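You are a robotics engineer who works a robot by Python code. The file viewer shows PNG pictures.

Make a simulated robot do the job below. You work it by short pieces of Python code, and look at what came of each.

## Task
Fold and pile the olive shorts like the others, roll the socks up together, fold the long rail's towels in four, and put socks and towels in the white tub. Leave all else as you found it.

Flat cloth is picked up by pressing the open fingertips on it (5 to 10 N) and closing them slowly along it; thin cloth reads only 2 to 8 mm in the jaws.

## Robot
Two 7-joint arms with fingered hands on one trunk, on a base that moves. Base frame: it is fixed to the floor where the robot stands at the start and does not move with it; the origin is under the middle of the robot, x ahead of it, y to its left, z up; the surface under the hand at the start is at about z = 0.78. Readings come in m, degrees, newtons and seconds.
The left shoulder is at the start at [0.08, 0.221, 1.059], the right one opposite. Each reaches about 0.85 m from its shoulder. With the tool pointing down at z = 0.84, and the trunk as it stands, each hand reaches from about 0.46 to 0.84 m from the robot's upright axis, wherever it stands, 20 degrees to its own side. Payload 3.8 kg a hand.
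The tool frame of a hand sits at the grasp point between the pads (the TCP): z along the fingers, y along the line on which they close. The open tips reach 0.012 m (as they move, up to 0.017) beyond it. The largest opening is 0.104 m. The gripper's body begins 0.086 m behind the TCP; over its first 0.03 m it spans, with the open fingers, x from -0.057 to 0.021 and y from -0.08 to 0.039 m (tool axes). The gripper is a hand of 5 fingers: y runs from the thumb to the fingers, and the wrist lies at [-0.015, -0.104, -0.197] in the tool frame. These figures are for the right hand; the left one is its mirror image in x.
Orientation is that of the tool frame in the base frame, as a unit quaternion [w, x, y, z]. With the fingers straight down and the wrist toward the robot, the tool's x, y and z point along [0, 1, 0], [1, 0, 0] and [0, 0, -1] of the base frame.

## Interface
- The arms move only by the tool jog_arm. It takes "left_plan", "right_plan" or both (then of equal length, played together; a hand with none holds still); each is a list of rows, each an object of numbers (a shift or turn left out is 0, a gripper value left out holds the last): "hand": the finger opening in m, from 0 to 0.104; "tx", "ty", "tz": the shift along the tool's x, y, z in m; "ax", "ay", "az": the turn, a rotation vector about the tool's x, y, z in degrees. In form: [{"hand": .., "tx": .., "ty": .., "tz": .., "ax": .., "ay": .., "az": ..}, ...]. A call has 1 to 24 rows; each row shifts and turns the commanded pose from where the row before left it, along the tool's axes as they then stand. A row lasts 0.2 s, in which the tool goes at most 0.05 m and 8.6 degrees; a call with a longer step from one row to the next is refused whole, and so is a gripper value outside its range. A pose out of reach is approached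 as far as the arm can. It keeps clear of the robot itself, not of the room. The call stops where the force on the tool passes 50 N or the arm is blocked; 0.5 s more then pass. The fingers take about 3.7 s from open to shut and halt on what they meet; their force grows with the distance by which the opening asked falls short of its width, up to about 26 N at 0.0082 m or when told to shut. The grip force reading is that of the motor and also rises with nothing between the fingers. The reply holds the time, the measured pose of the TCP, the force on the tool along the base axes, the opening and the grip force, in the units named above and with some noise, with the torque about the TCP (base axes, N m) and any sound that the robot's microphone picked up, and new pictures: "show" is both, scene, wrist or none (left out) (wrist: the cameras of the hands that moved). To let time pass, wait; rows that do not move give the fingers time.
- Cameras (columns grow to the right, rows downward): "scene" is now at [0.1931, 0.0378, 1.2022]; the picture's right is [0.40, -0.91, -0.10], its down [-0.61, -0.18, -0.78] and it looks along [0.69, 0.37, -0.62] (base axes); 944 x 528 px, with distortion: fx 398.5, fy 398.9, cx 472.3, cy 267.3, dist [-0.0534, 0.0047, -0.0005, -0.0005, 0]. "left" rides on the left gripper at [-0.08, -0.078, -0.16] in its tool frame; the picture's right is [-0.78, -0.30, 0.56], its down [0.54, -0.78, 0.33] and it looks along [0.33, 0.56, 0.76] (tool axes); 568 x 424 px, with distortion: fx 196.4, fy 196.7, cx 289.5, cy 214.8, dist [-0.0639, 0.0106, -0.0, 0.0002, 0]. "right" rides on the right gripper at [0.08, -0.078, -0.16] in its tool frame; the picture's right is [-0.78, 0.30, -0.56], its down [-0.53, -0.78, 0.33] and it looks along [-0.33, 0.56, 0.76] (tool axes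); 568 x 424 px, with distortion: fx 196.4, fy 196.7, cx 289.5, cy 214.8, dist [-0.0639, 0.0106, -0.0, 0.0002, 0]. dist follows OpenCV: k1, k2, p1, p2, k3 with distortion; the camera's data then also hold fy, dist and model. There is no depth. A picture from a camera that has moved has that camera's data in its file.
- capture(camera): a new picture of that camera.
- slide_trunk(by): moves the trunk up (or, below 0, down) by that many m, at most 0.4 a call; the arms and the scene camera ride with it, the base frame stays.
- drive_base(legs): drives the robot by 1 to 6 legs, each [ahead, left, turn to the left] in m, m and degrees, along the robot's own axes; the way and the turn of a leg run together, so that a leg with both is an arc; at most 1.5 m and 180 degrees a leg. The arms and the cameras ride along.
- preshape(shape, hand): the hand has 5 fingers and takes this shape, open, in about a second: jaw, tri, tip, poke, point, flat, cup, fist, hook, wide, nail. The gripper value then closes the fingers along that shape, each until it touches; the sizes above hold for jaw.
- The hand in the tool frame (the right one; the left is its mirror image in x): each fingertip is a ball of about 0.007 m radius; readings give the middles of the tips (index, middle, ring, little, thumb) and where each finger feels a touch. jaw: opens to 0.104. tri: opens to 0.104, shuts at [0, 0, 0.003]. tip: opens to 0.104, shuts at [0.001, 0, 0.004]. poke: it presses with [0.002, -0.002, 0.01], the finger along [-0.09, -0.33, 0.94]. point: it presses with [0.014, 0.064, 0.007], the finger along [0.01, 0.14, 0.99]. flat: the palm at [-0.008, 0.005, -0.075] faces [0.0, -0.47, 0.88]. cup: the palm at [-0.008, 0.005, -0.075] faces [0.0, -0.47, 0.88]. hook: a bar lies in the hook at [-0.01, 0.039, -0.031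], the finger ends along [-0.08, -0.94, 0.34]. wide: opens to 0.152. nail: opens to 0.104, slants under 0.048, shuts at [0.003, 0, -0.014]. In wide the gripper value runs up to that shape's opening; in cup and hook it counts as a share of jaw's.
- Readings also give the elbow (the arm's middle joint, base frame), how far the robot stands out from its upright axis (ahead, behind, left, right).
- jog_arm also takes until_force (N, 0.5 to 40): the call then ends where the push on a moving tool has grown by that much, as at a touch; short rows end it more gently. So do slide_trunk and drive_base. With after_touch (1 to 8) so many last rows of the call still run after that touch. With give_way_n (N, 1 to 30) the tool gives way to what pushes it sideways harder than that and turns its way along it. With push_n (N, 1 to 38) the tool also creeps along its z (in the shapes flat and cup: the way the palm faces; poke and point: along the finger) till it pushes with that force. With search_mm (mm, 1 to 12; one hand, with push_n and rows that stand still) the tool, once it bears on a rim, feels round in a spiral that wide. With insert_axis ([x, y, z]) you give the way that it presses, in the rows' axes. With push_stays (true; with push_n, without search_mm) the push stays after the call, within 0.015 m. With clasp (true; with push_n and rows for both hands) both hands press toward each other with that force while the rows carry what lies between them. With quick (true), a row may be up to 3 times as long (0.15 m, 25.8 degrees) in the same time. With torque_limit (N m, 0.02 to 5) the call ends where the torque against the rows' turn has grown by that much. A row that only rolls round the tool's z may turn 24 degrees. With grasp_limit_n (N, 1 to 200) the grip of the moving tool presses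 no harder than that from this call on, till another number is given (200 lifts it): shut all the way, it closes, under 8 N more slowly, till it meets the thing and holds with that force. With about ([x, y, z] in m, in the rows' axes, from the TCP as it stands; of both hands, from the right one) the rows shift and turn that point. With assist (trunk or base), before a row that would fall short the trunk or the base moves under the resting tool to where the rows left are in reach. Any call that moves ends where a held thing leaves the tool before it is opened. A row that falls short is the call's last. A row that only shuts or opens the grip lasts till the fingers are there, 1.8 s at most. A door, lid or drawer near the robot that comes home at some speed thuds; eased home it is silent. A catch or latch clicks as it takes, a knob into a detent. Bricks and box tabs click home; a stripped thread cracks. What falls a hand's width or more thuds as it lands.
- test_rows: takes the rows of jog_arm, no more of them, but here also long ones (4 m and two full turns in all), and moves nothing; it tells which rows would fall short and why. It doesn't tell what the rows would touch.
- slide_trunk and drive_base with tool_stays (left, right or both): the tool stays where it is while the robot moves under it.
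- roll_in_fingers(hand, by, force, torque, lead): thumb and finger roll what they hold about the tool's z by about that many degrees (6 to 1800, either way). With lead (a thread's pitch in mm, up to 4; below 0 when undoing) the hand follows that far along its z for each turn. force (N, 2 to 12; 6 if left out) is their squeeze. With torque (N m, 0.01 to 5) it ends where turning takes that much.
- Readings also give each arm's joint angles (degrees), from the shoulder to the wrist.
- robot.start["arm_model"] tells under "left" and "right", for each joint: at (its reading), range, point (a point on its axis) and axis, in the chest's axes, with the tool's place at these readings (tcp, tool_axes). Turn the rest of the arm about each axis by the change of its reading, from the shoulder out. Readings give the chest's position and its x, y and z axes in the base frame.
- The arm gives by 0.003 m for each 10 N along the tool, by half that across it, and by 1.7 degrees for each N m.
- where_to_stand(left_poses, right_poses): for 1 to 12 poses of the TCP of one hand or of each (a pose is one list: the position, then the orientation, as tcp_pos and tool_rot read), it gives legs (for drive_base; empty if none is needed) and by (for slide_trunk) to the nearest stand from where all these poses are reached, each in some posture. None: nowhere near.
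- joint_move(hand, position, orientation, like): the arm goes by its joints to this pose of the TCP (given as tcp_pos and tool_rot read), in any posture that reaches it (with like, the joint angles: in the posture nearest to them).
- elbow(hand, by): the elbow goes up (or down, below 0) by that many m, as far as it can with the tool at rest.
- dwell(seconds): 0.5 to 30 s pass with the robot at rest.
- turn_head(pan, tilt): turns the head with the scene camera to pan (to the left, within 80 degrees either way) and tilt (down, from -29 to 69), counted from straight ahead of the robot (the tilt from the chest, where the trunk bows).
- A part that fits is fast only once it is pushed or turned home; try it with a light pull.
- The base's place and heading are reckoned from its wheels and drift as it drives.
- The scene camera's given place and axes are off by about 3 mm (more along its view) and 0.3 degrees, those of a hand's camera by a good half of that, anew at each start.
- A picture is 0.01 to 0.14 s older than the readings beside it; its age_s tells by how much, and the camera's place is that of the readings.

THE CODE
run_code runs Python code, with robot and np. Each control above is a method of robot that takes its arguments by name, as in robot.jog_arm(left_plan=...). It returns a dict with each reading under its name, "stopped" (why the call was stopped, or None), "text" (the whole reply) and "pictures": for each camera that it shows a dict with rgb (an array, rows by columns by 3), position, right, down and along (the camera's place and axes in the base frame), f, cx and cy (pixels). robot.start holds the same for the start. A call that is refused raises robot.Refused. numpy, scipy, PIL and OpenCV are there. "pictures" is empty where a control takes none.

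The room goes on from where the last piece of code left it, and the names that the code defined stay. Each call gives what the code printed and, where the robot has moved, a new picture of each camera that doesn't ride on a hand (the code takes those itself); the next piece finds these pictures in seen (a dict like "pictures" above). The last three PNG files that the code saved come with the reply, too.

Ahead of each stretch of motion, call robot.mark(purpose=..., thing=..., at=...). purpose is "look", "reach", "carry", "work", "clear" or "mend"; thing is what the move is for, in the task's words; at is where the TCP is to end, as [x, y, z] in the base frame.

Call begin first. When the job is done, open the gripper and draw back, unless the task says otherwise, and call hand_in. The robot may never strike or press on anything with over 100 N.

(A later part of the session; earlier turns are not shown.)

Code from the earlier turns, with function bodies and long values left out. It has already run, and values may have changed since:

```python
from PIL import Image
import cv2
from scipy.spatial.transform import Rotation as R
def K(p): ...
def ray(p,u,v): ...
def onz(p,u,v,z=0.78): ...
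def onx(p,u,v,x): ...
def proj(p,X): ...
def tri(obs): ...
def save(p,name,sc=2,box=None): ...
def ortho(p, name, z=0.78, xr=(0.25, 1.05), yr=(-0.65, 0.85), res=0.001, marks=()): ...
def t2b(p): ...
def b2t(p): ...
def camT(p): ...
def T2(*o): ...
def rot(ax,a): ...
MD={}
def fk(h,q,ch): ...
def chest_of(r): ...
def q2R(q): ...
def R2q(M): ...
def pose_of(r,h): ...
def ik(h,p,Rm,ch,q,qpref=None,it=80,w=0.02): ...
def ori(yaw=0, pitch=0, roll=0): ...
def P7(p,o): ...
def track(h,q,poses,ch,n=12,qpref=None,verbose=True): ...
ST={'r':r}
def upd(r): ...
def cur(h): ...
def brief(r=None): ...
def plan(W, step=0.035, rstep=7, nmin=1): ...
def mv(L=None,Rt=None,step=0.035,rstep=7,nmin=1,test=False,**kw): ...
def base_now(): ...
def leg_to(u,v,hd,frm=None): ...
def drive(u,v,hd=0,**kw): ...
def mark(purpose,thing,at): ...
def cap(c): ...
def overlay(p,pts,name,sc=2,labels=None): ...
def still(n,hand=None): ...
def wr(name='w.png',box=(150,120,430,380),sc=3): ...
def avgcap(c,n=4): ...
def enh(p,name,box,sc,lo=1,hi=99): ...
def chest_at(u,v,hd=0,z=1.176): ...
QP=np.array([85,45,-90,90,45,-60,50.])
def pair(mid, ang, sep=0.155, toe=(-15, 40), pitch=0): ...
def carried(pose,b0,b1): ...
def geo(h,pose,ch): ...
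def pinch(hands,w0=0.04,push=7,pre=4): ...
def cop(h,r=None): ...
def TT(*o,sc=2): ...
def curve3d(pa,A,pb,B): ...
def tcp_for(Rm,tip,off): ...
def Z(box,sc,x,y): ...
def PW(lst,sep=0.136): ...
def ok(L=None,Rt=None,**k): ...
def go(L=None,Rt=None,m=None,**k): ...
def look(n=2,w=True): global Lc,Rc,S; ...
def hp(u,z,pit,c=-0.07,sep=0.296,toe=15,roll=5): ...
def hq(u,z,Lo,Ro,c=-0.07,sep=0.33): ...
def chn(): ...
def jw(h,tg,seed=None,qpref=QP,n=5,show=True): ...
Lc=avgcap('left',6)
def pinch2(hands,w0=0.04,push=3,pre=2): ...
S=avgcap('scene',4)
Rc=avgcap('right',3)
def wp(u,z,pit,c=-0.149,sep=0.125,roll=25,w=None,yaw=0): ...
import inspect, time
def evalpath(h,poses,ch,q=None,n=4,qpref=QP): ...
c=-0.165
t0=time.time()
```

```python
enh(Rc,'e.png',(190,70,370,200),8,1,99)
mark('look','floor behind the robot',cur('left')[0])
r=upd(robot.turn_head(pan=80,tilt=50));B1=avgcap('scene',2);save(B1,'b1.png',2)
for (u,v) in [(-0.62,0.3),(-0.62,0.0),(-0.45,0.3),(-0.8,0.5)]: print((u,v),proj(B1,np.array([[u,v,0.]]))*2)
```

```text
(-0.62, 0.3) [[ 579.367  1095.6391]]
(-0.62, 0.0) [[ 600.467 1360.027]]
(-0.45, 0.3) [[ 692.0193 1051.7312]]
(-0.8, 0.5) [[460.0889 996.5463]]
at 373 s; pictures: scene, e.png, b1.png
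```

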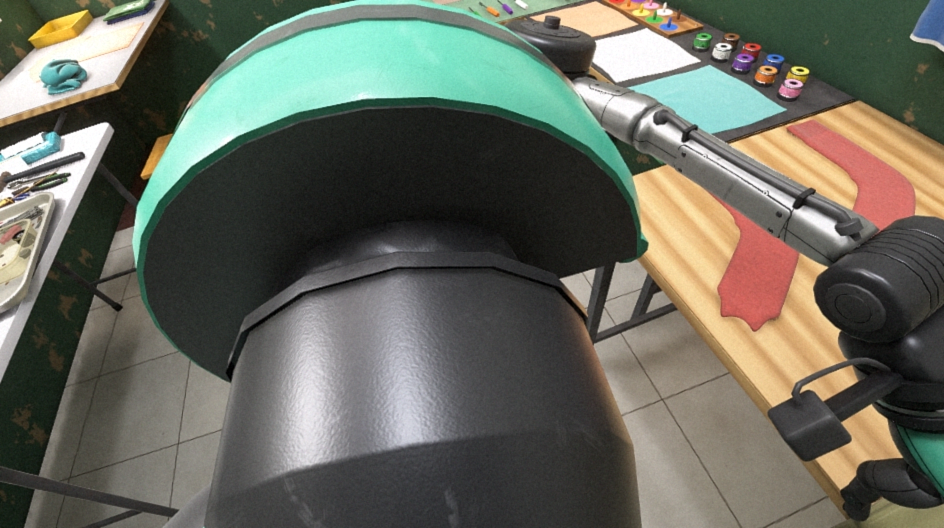

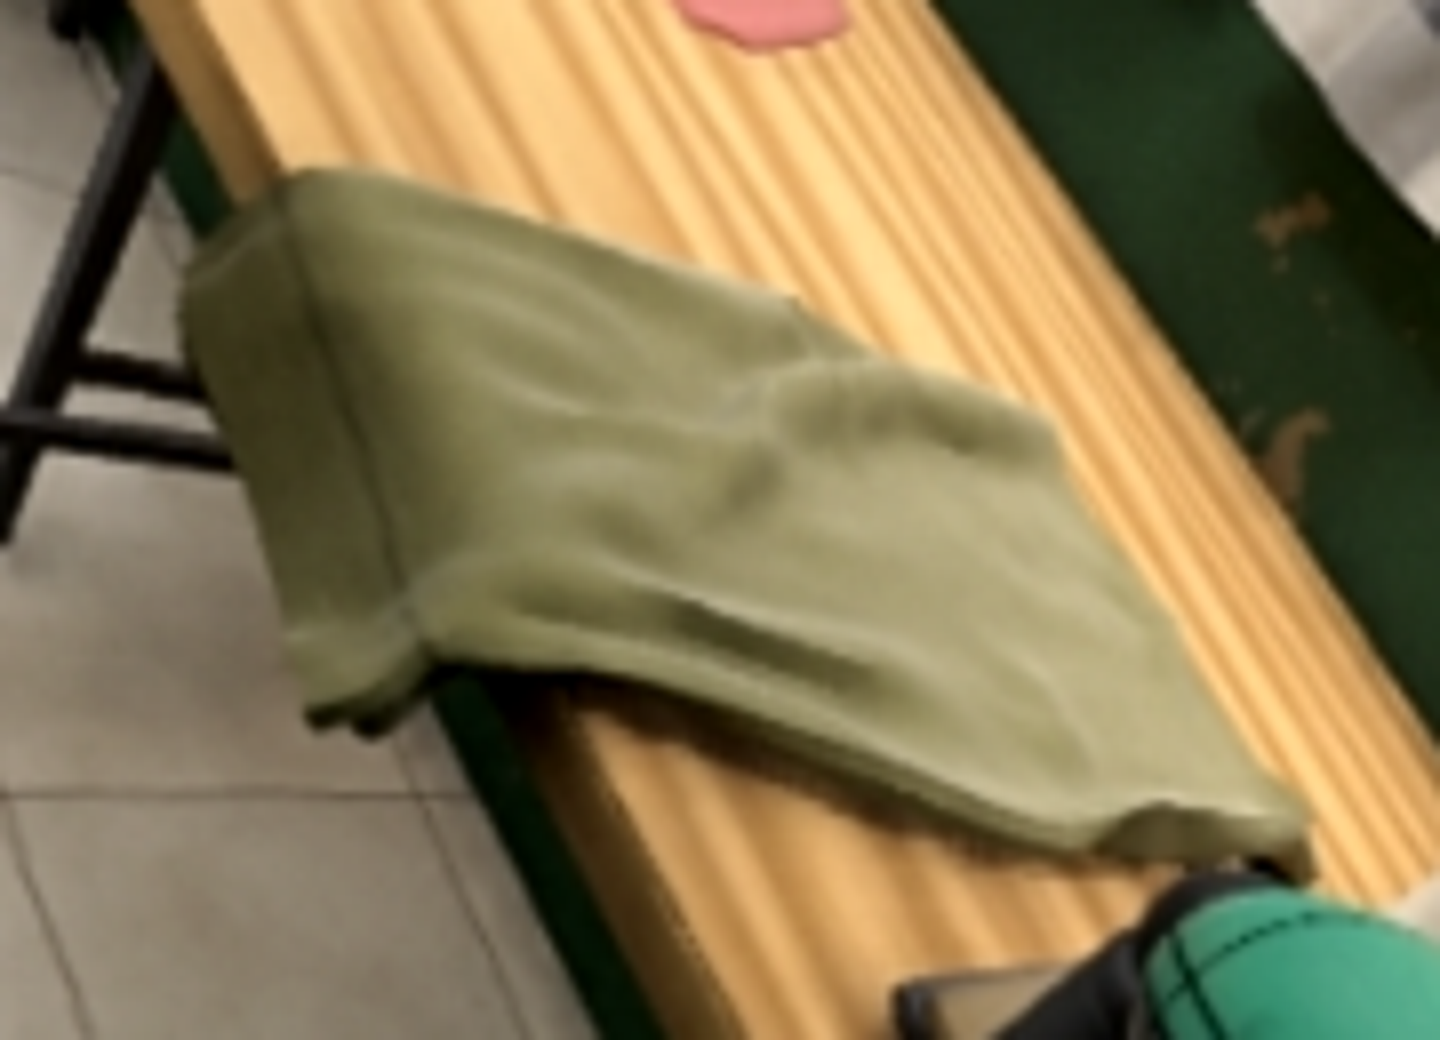

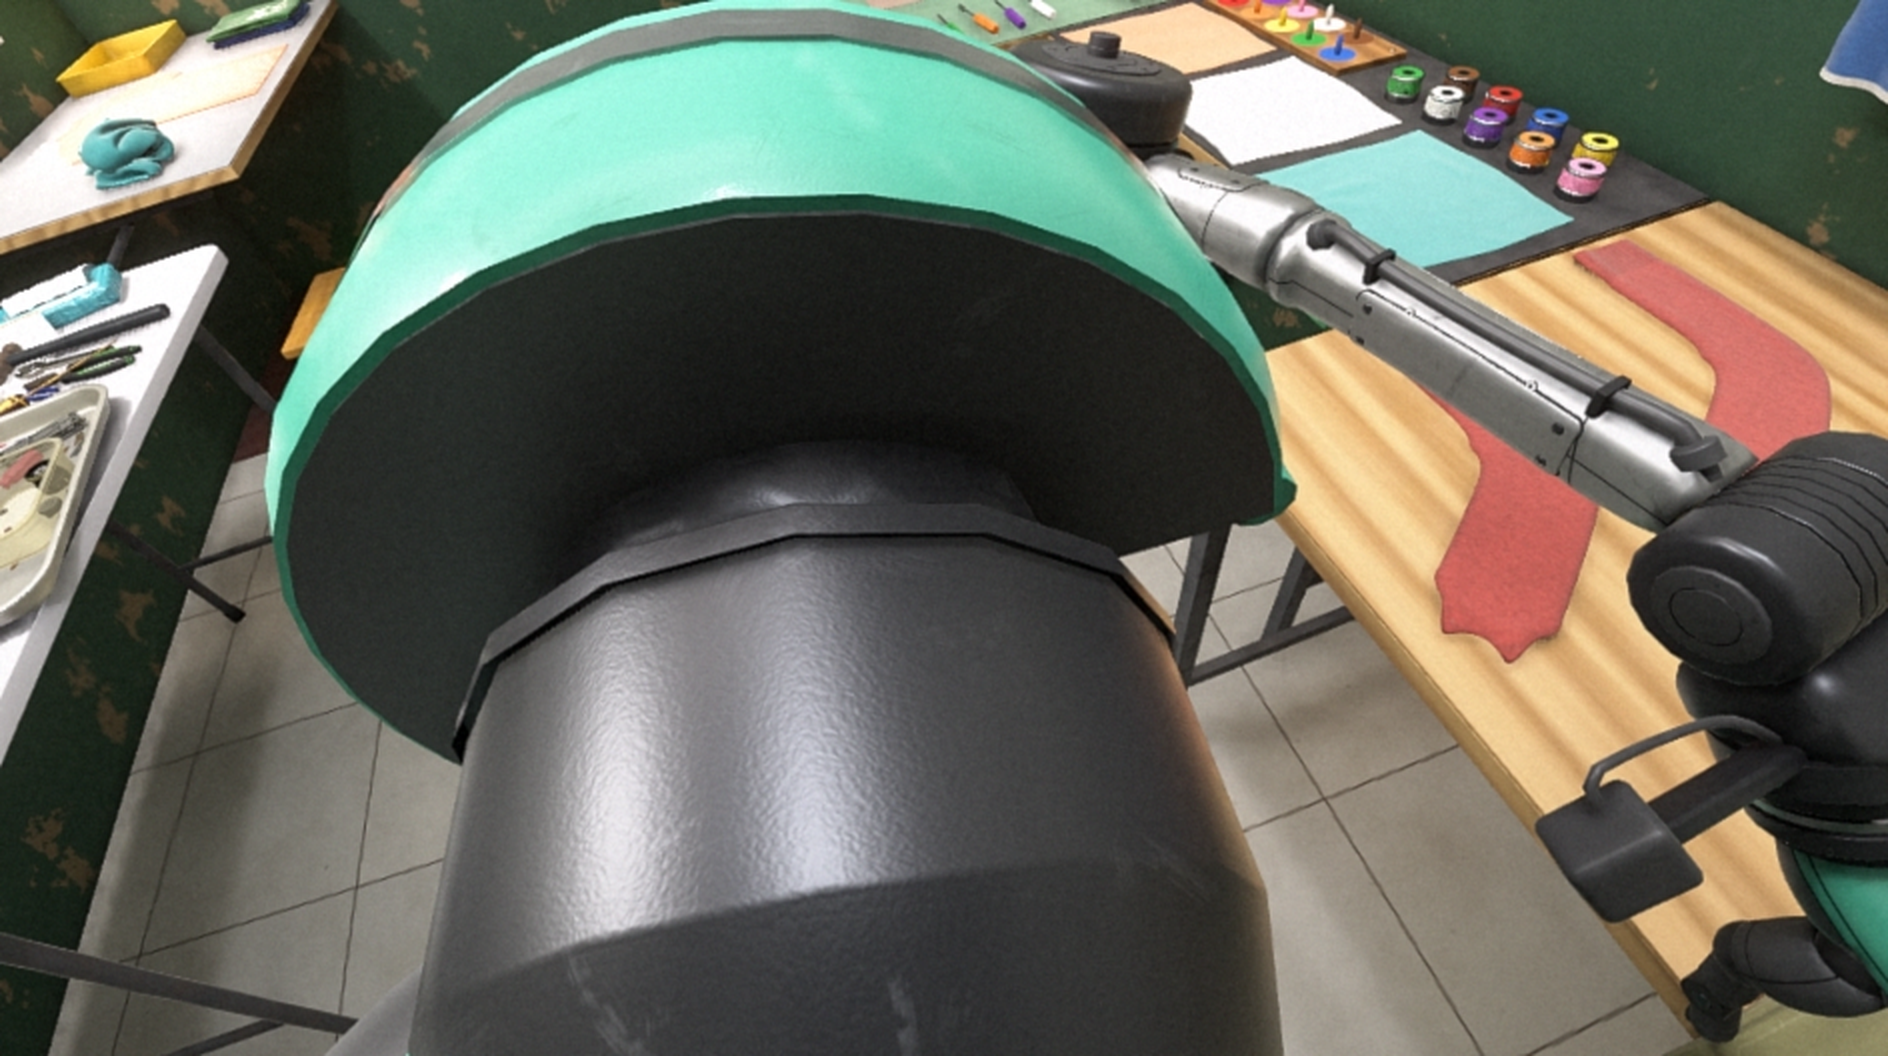

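```python
print('foot',onz(B1,120,308,0),'wall base',onz(B1,116,231,0),onz(B1,28,520,0))
for z in (0.7,0.75,0.8,0.9): print(z,onz(B1,111,124,z),onz(B1,2,365,z))
for z in (0.1,0.2,0.3): print('near leg',z,onz(B1,175,513,z),onz(B1,2,474,z+0.4))
print(ST['r']['text'][-1500:])
```

```text
foot [-1.3614  1.5208  0.    ] wall base [-1.524   2.1482  0.    ] [-1.5145  0.666   0.    ]
0.7 [-0.8893  1.693   0.7   ] [-0.8714  0.6607  0.7   ]
0.75 [-0.815   1.5523  0.75  ] [-0.7985  0.6064  0.75  ]
0.8 [-0.7407  1.4117  0.8   ] [-0.7257  0.5521  0.8   ]
0.9 [-0.592   1.1304  0.9   ] [-0.5801  0.4435  0.9   ]
near leg 0.1 [-0.9059  0.478   0.1   ] [-1.0345  0.542   0.5   ]
near leg 0.2 [-0.8303  0.439   0.2   ] [-0.9049  0.4755  0.6   ]
near leg 0.3 [-0.7547  0.4001  0.3   ] [-0.7754  0.409   0.7   ]
t: 373.0
left_tcp_pos: [0.2785, 0.0165, 0.9295]
left_tool_rot: [0.086, 0.959, 0.27, 0.024]
left_force: [0.4, 0.2, 0.0]
left_wrist_torque: [-0.04, 0.04, -0.06]
left_grip_width: 0.0487
left_grasp_force: 0.1
left_shape: jaw
left_fingertips: [[-0.0056, 0.0322, 0.0041], [0.0117, 0.0316, 0.0039], [0.0273, 0.0317, 0.0], [0.043, 0.0337, -0.0125], [-0.0003, -0.0331, 0.0033]]
left_joint angles: [68.2, 63.5, -75.1, 138.6, 69.6, -45.0, 5.7]
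left_elbow: [0.0431, 0.4201, 1.102]
right_tcp_pos: [0.3425, -0.3977, 0.9001]
right_tool_rot: [0.022, 0.247, 0.965, 0.084]
right_force: [-0.3, 0.0, -0.4]
right_wrist_torque: [0.02, -0.02, -0.03]
right_grip_width: 0.0
right_grasp_force: 3.5
right_shape: jaw
right_fingertips: [[0.0072, 0.0043, 0.0037], [-0.0112, 0.0024, 0.0041], [-0.0273, 0.0044, -0.0002], [-0.0431, 0.0051, -0.0122], [-0.0004, -0.004, 0.0006]]
right_joint angles: [54.3, 116.6, -77.2, 119.5, 152.4, -38.5, -88.1]
right_elbow: [0.01, -0.5669, 1.2449]
trunk travel left (down, up): [-0.246, 0.21]
robot x, y, heading: [-0.0548, -0.0729, 10.8]
stands out: [0.41, 0.36, 0.53, 0.57]
chest position: [-0.0479, -0.0748, 1.1739]
chest axes: [[0.9762, 0.1822, -0.1173], [-0.1835, 0.983, 0.0001], [0.1153, 0.0215, 0.9931]]
head pan, tilt: [80.0, 50.1]
stops so far: 1
at 373 s; pictures: none, as the robot has not moved
```

```python
mark('reach','olive shorts',(0.3,-0.165,0.77))
upd(robot.turn_head(pan=-8,tilt=38))
r=drive(-0.24,-0.04,-10);print(r['stopped']);brief()
def th(T,w,Rm):
    return (np.array(T,float)-Rm@np.array([0,-(w/2+0.008),0.003]),Rm,w)
PIT=62
RL=ori(0,PIT,-25);RR=ori(0,PIT,22)
vL,vR=-0.100,-0.232
preL=th((0.265,vL+0.015,0.716),0.104,RL);preR=th((0.255,vR-0.015,0.716),0.104,RR)
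scL=[th((0.350,vL,0.712),0.104,RL)];scR=[th((0.340,vR,0.712),0.104,RR)]
ch=chn()
up=[wp(0.32,0.9,35,-0.166,0.132),wp(0.32,1.08,10,-0.166,0.132)]
print(evalpath('left',[preL]+scL+[u_[0] for u_ in up],ch))
print(evalpath('right',[preR]+scR+[u_[1] for u_ in up],ch))
print(evalpath('right',[preR]+scR+[u_[1] for u_ in up],ch,qpref=[40,35,-50,80,30,20,30]))
wl=jw('left',preL);wr=jw('right',preR,qpref=[40,35,-50,80,30,20,30])
print(ok(wl,wr,step=0.048,rstep=8.4))
```

```text
None
left [ 0.106  -0.0729  0.9283] z [ 0.03 -0.17 -0.98] y [ 0.19 -0.97  0.18] F [ 0.785  -0.1838  0.1   ] w 0.0487 g 0.0 q [68, 64, -75, 139, 70, -45, 6] elb [0.03 0.39 1.1 ]
right [ 0.02   -0.4832  0.8994] z [ 0.13  0.11 -0.99] y [0.75 0.64 0.17] F [-0.0347 -0.0938  0.    ] w 0.0 g 2.7 q [54, 117, -77, 120, 152, -38, -88] elb [-0.35 -0.53  1.25]
t 376.6 base [-0.2387 -0.0444] -9.9 chest z 1.1736
(np.float64(0.0), 14, -62, np.float64(0.2), [[61, 27, -120, 84, -59, -84, 148], [64, 19, -120, 65, -55, -75, 158], [78, 43, -103, 115, -16, -63, 123], [97, 45, -80, 114, 51, -69, 91]])
(np.float64(0.0311), 2, -23, np.float64(-0.53), [[70, 37, -129, 80, -76, -73, 170], [52, 33, -93, 64, -94, -51, 170], [76, 57, -97, 107, -28, -24, 127], [126, 51, -115, 105, 88, -34, 56]])
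(np.float64(0.0), 32, 36, np.float64(-0.47), [[13, 31, -39, 80, 31, 34, 10], [29, 21, -45, 58, 29, 36, 15], [20, 33, -26, 107, 34, -27, 23], [62, 37, -34, 105, 58, -74, 41]])
left [  58.   29. -116.   84.  -62.  -82.  147.] 0.0 [[0.18, -0.05, 0.84], [0.24, -0.02, 0.78], [0.29, -0.01, 0.74], [0.32, -0.03, 0.75], [0.29, -0.08, 0.77]]
right [ 12.  31. -39.  80.  31.  34.  10.] 0.0 [[0.1, -0.5, 0.84], [0.19, -0.47, 0.8], [0.27, -0.41, 0.78], [0.29, -0.33, 0.78], [0.28, -0.25, 0.77]]
every row is in reach
at 377 s; pictures: scene
```

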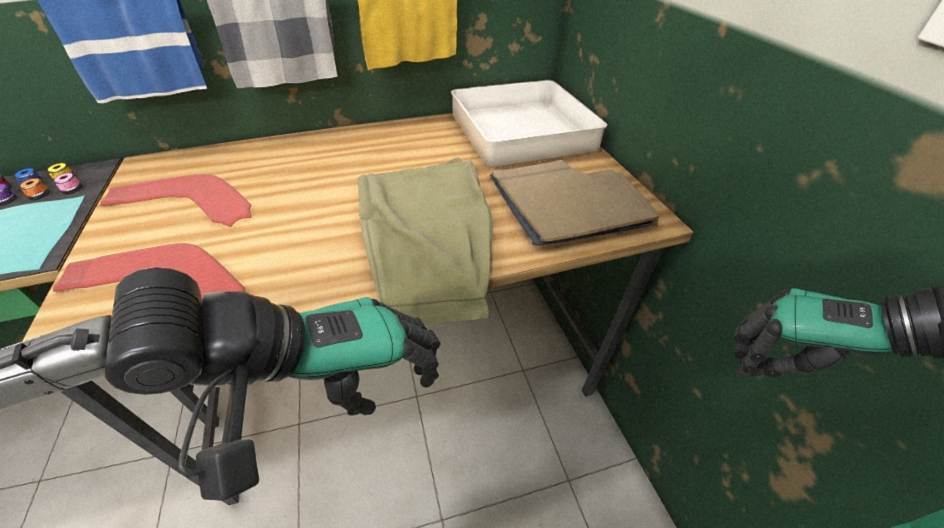

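```python
def okl(L=None,Rt=None,full=False):
    W={}
    if L: W['left']=L
    if Rt: W['right']=Rt
    o=plan(W,9,170,1)
    t=robot.test_rows(**{h+'_plan':o[h][:24] for h in o})
    return t['text'] if full else t['text'].split('\n')[0]
def capu(ws,umax):
    out=[]
    for w in ws[:-1]:
        p=np.array(w[0]);p[0]=min(p[0],umax);out.append((p,)+tuple(w[1:]))
    return out+[ws[-1]]
wl2=capu(wl,0.26);wr2=capu(wr,0.26)
def scoop(v,Rm,u0):
    return [th((u0,v,0.712),0.104,Rm),th((u0-0.007,v,0.742),0.08,Rm),th((0.332,v,0.765),0.05,Rm),th((0.326,v,0.785),0.0,Rm)]
scL=scoop(vL,RL,0.350);scR=scoop(vR,RR,0.340)
print(okl(wl2+scL+[u_[0] for u_ in up],wr2+scR+[u_[1] for u_ in up]))
o=plan({'left':wl2,'right':wr2},0.048,8.4);print(len(o['left']))
look(3)
enh(S,'e.png',(340,250,520,340),8,1,99)
```

```text
every row is in reach
17
at 377 s; pictures: scene, l.png, r.png, e.png
```

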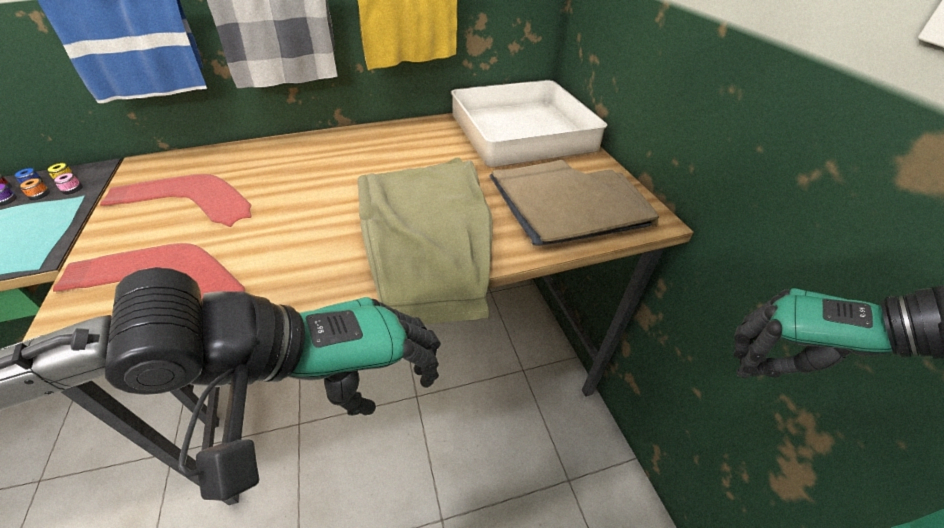

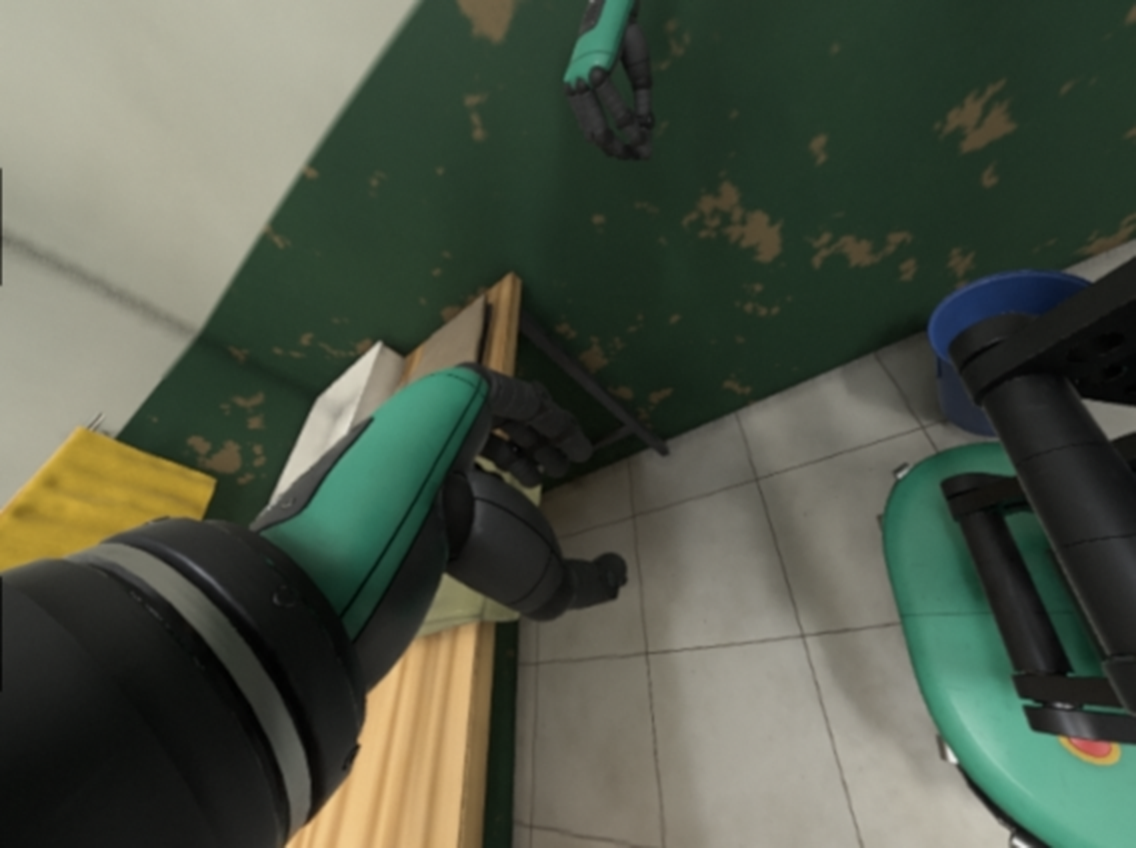

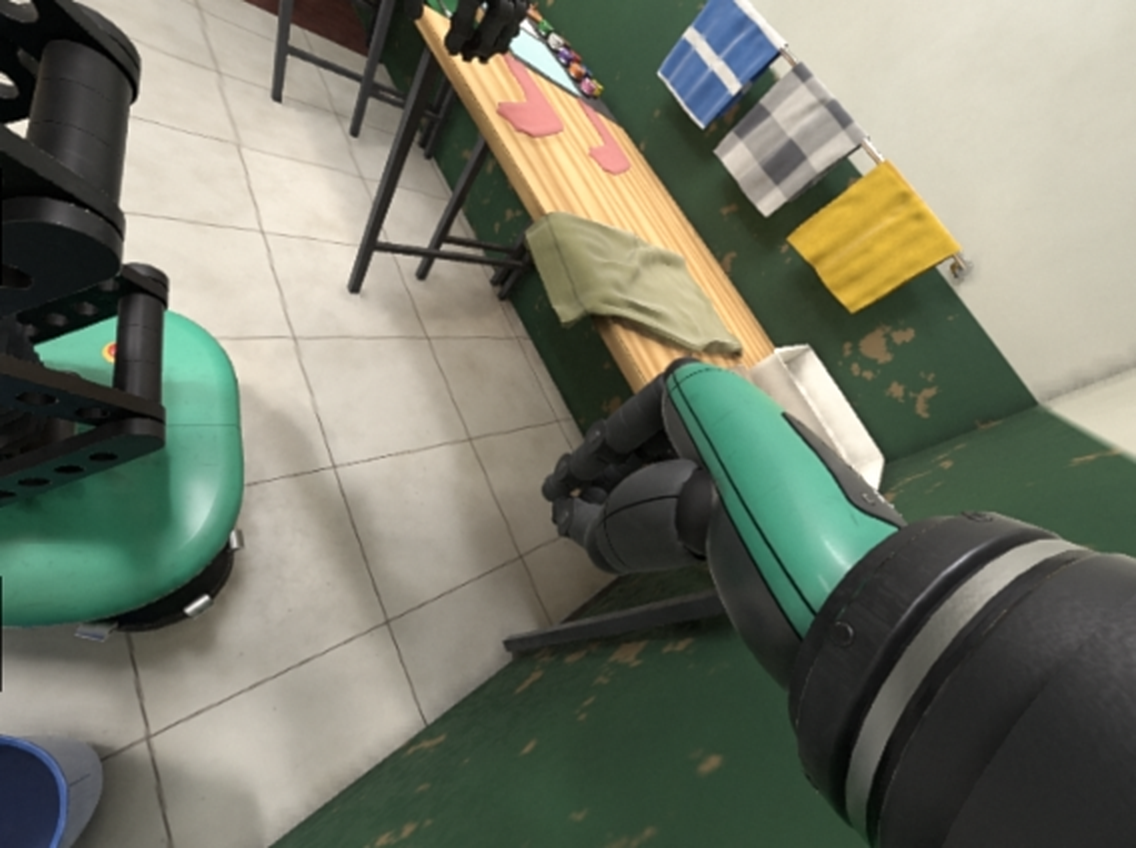

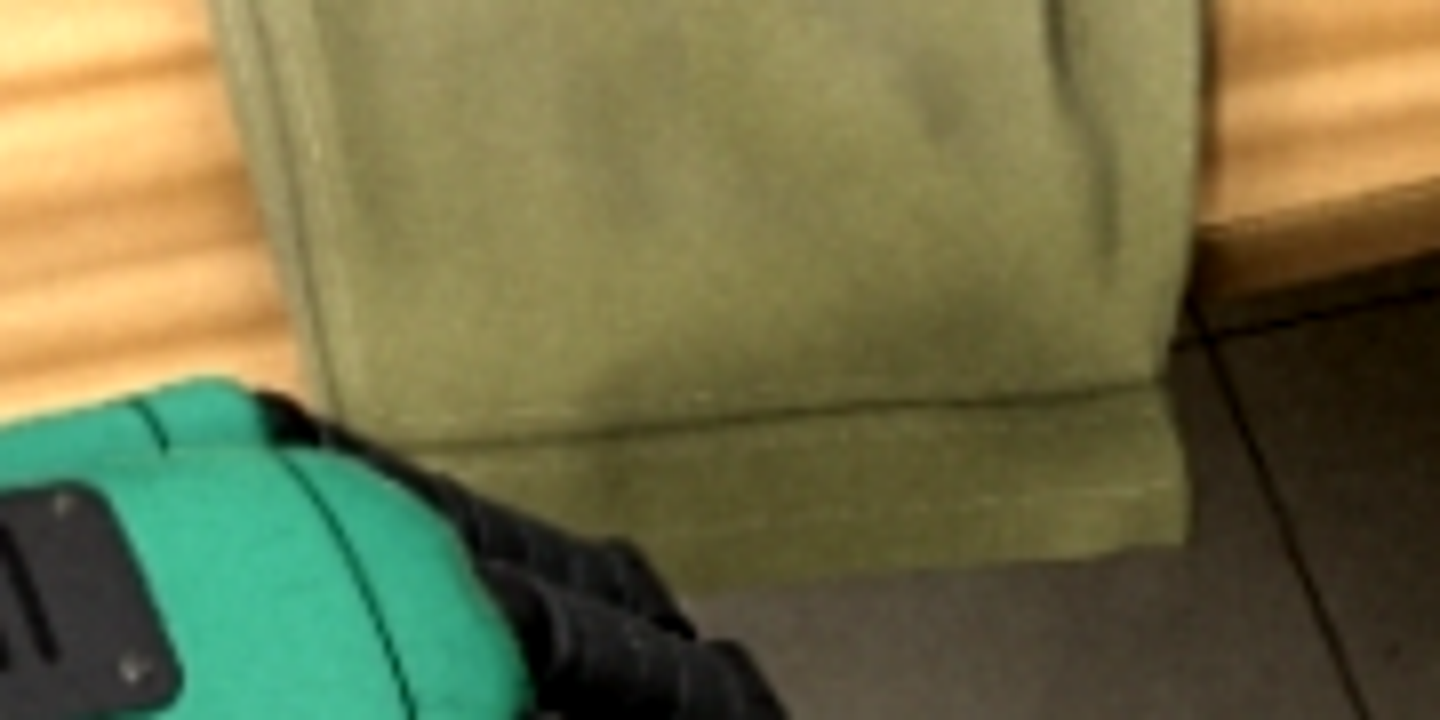

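```python
r=go(wl2,wr2,m=('reach','olive shorts waistband'),step=0.048,rstep=8.4)
look(2)
```

```text
left [ 0.2891 -0.0838  0.7719] z [ 0.8  -0.42 -0.43] y [0.47 0.   0.88] F [ 0.6836  1.5597 -0.9   ] w 0.1011 g 0.1 q [37, 32, -86, 84, -81, -67, 141] elb [-0.    0.27  0.94]
right [ 0.28   -0.2479  0.7719] z [ 0.82  0.37 -0.43] y [ 0.47 -0.    0.88] F [-0.4381  1.1216 -1.8   ] w 0.103 g 0.0 q [2, 1, 1, 80, 132, -38, -122] elb [-0.23 -0.27  0.88]
t 380.4 base [-0.2388 -0.0445] -9.9 chest z 1.1741
at 380 s; pictures: scene, s.png, l.png, r.png
```

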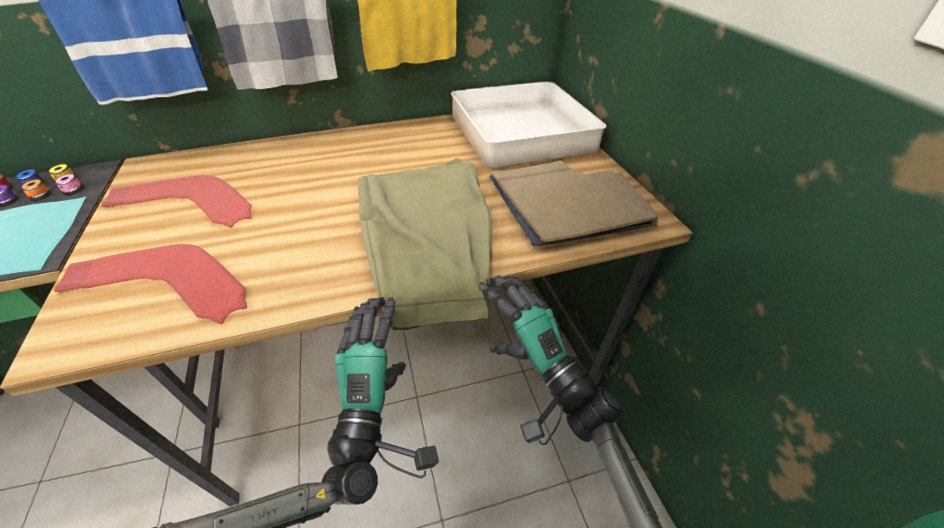

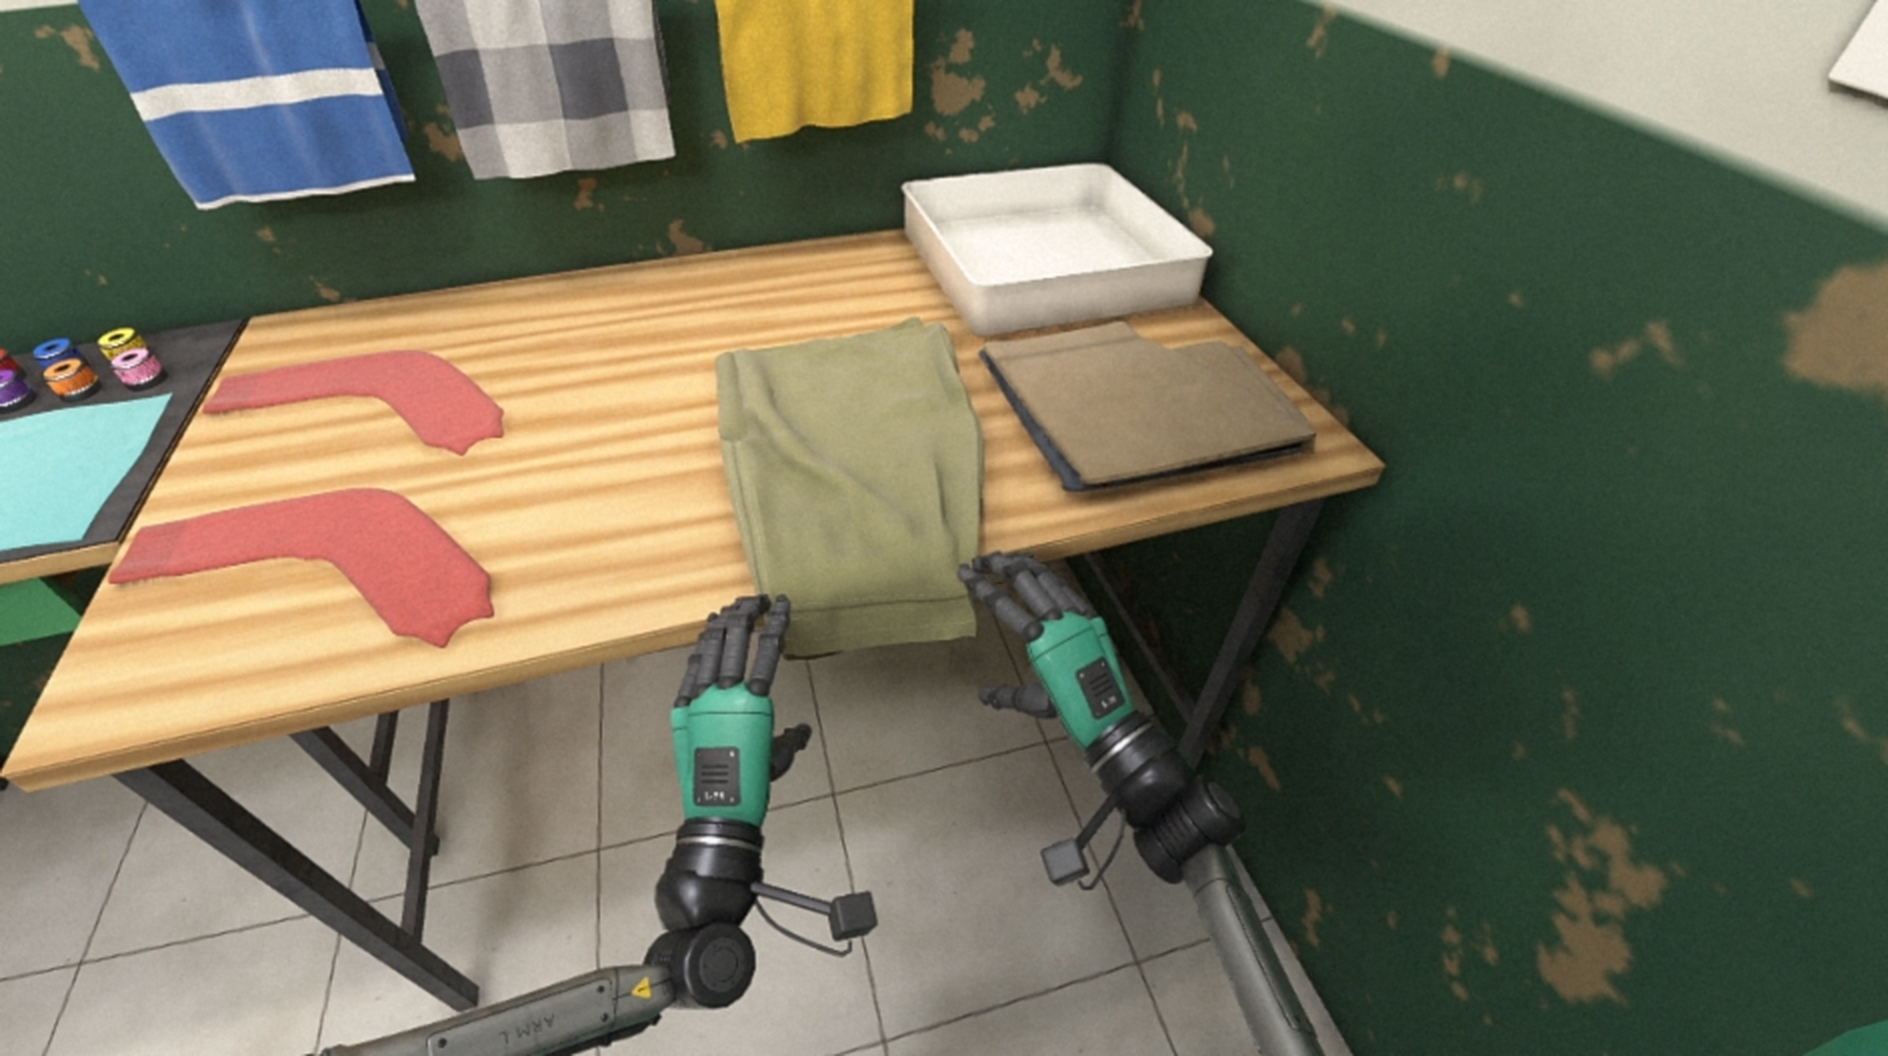

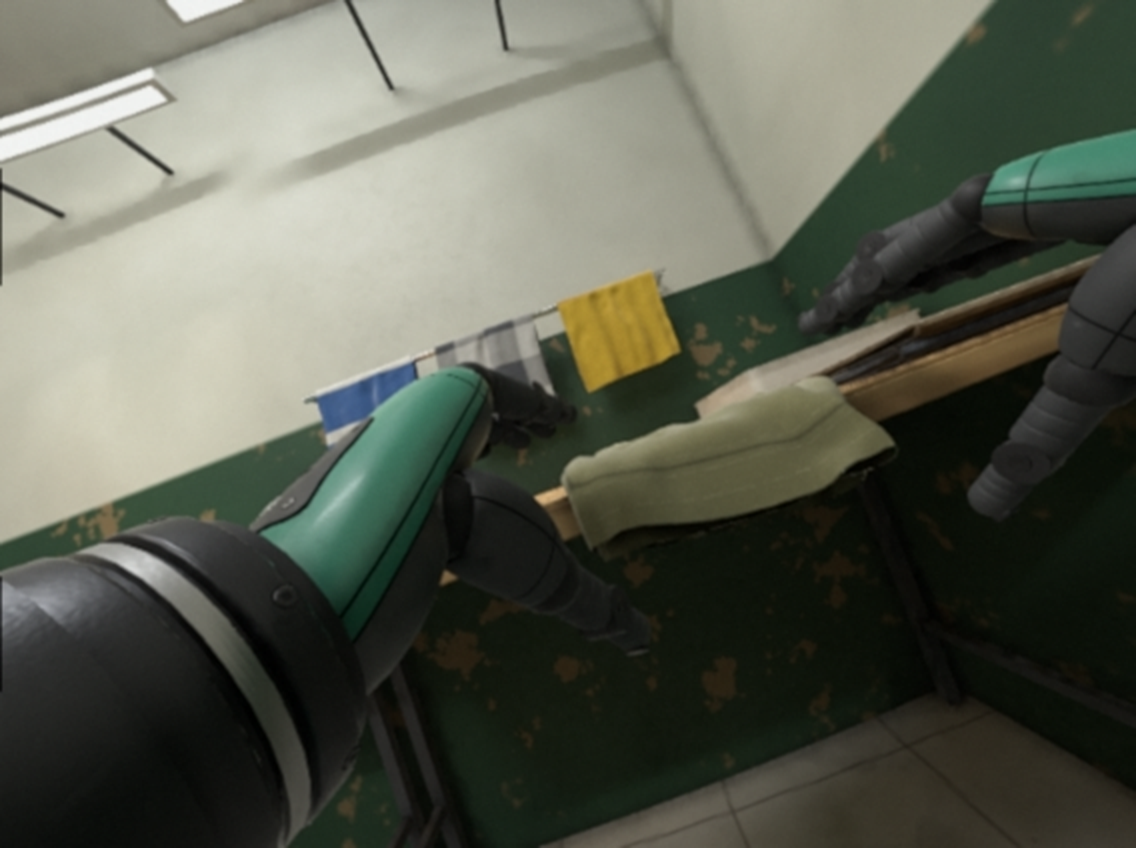

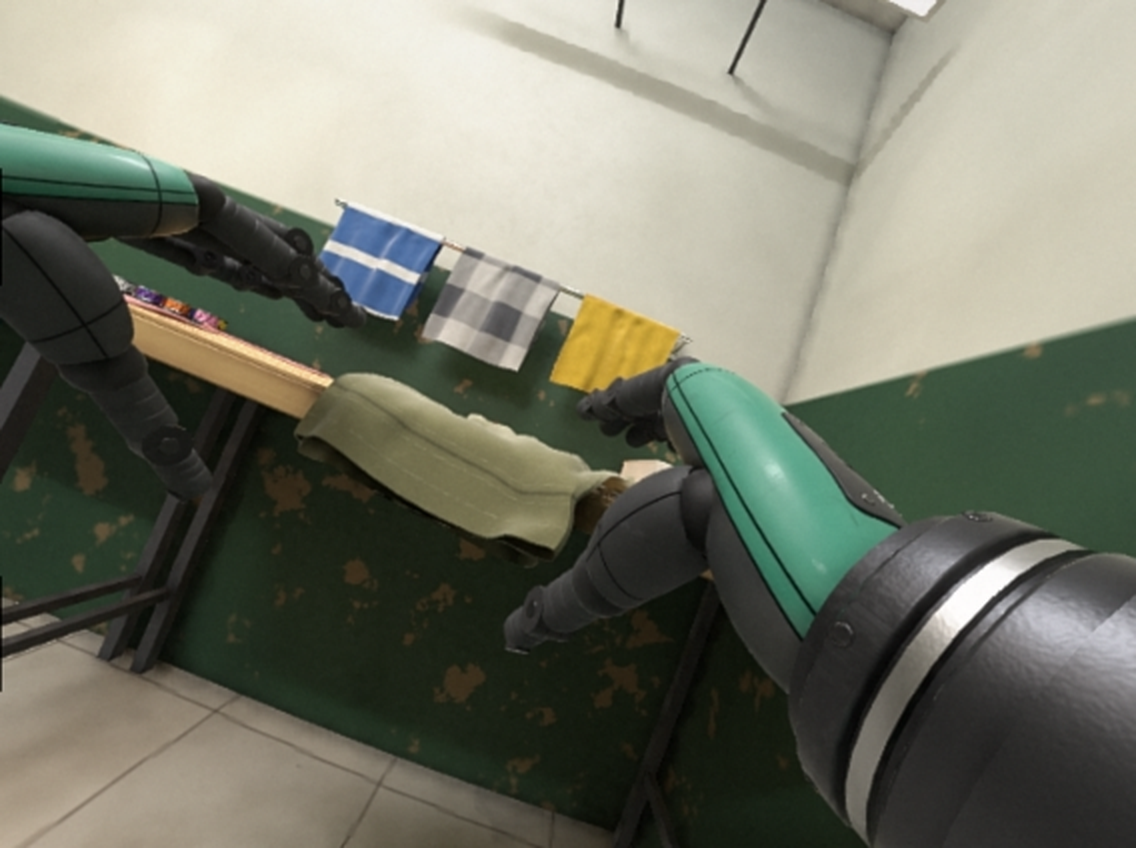

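```python
look(4)
def gam(p,name,box,sc,g=0.55):
    im=p['rgb'][box[1]:box[3],box[0]:box[2]].astype(np.float32)/255
    im=(np.clip(im/np.percentile(im,99),0,1)**g*255).astype(np.uint8)
    Image.fromarray(cv2.resize(im,None,fx=sc,fy=sc,interpolation=cv2.INTER_CUBIC)).save(name)
bl=(265,175,465,335);br=(135,175,335,335)
gam(Lc,'el.png',bl,6);gam(Rc,'er.png',br,6)
print(ok(scL+[u_[0] for u_ in up],scR+[u_[1] for u_ in up],step=0.048,rstep=8.4))
print(okl(scL+[u_[0] for u_ in up]+[wp(0.43,0.98,5,-0.166,0.132)[0]],scR+[u_[1] for u_ in up]+[wp(0.43,0.98,5,-0.166,0.132)[1]],full=True))
```

```text
every row is in reach
every row is in reach
left fingertips at the last pose, as now bent (base frame): [[0.493, 0.068, 0.985], [0.49, 0.083, 0.978], [0.485, 0.098, 0.974], [0.473, 0.118, 0.984], [0.382, 0.033, 0.973]]
right fingertips at the last pose, as now bent (base frame): [[0.534, -0.041, 0.985], [0.542, -0.055, 0.976], [0.548, -0.071, 0.973], [0.553, -0.093, 0.984], [0.427, -0.089, 0.974]]
at 380 s; pictures: scene, r.png, el.png, er.png
```

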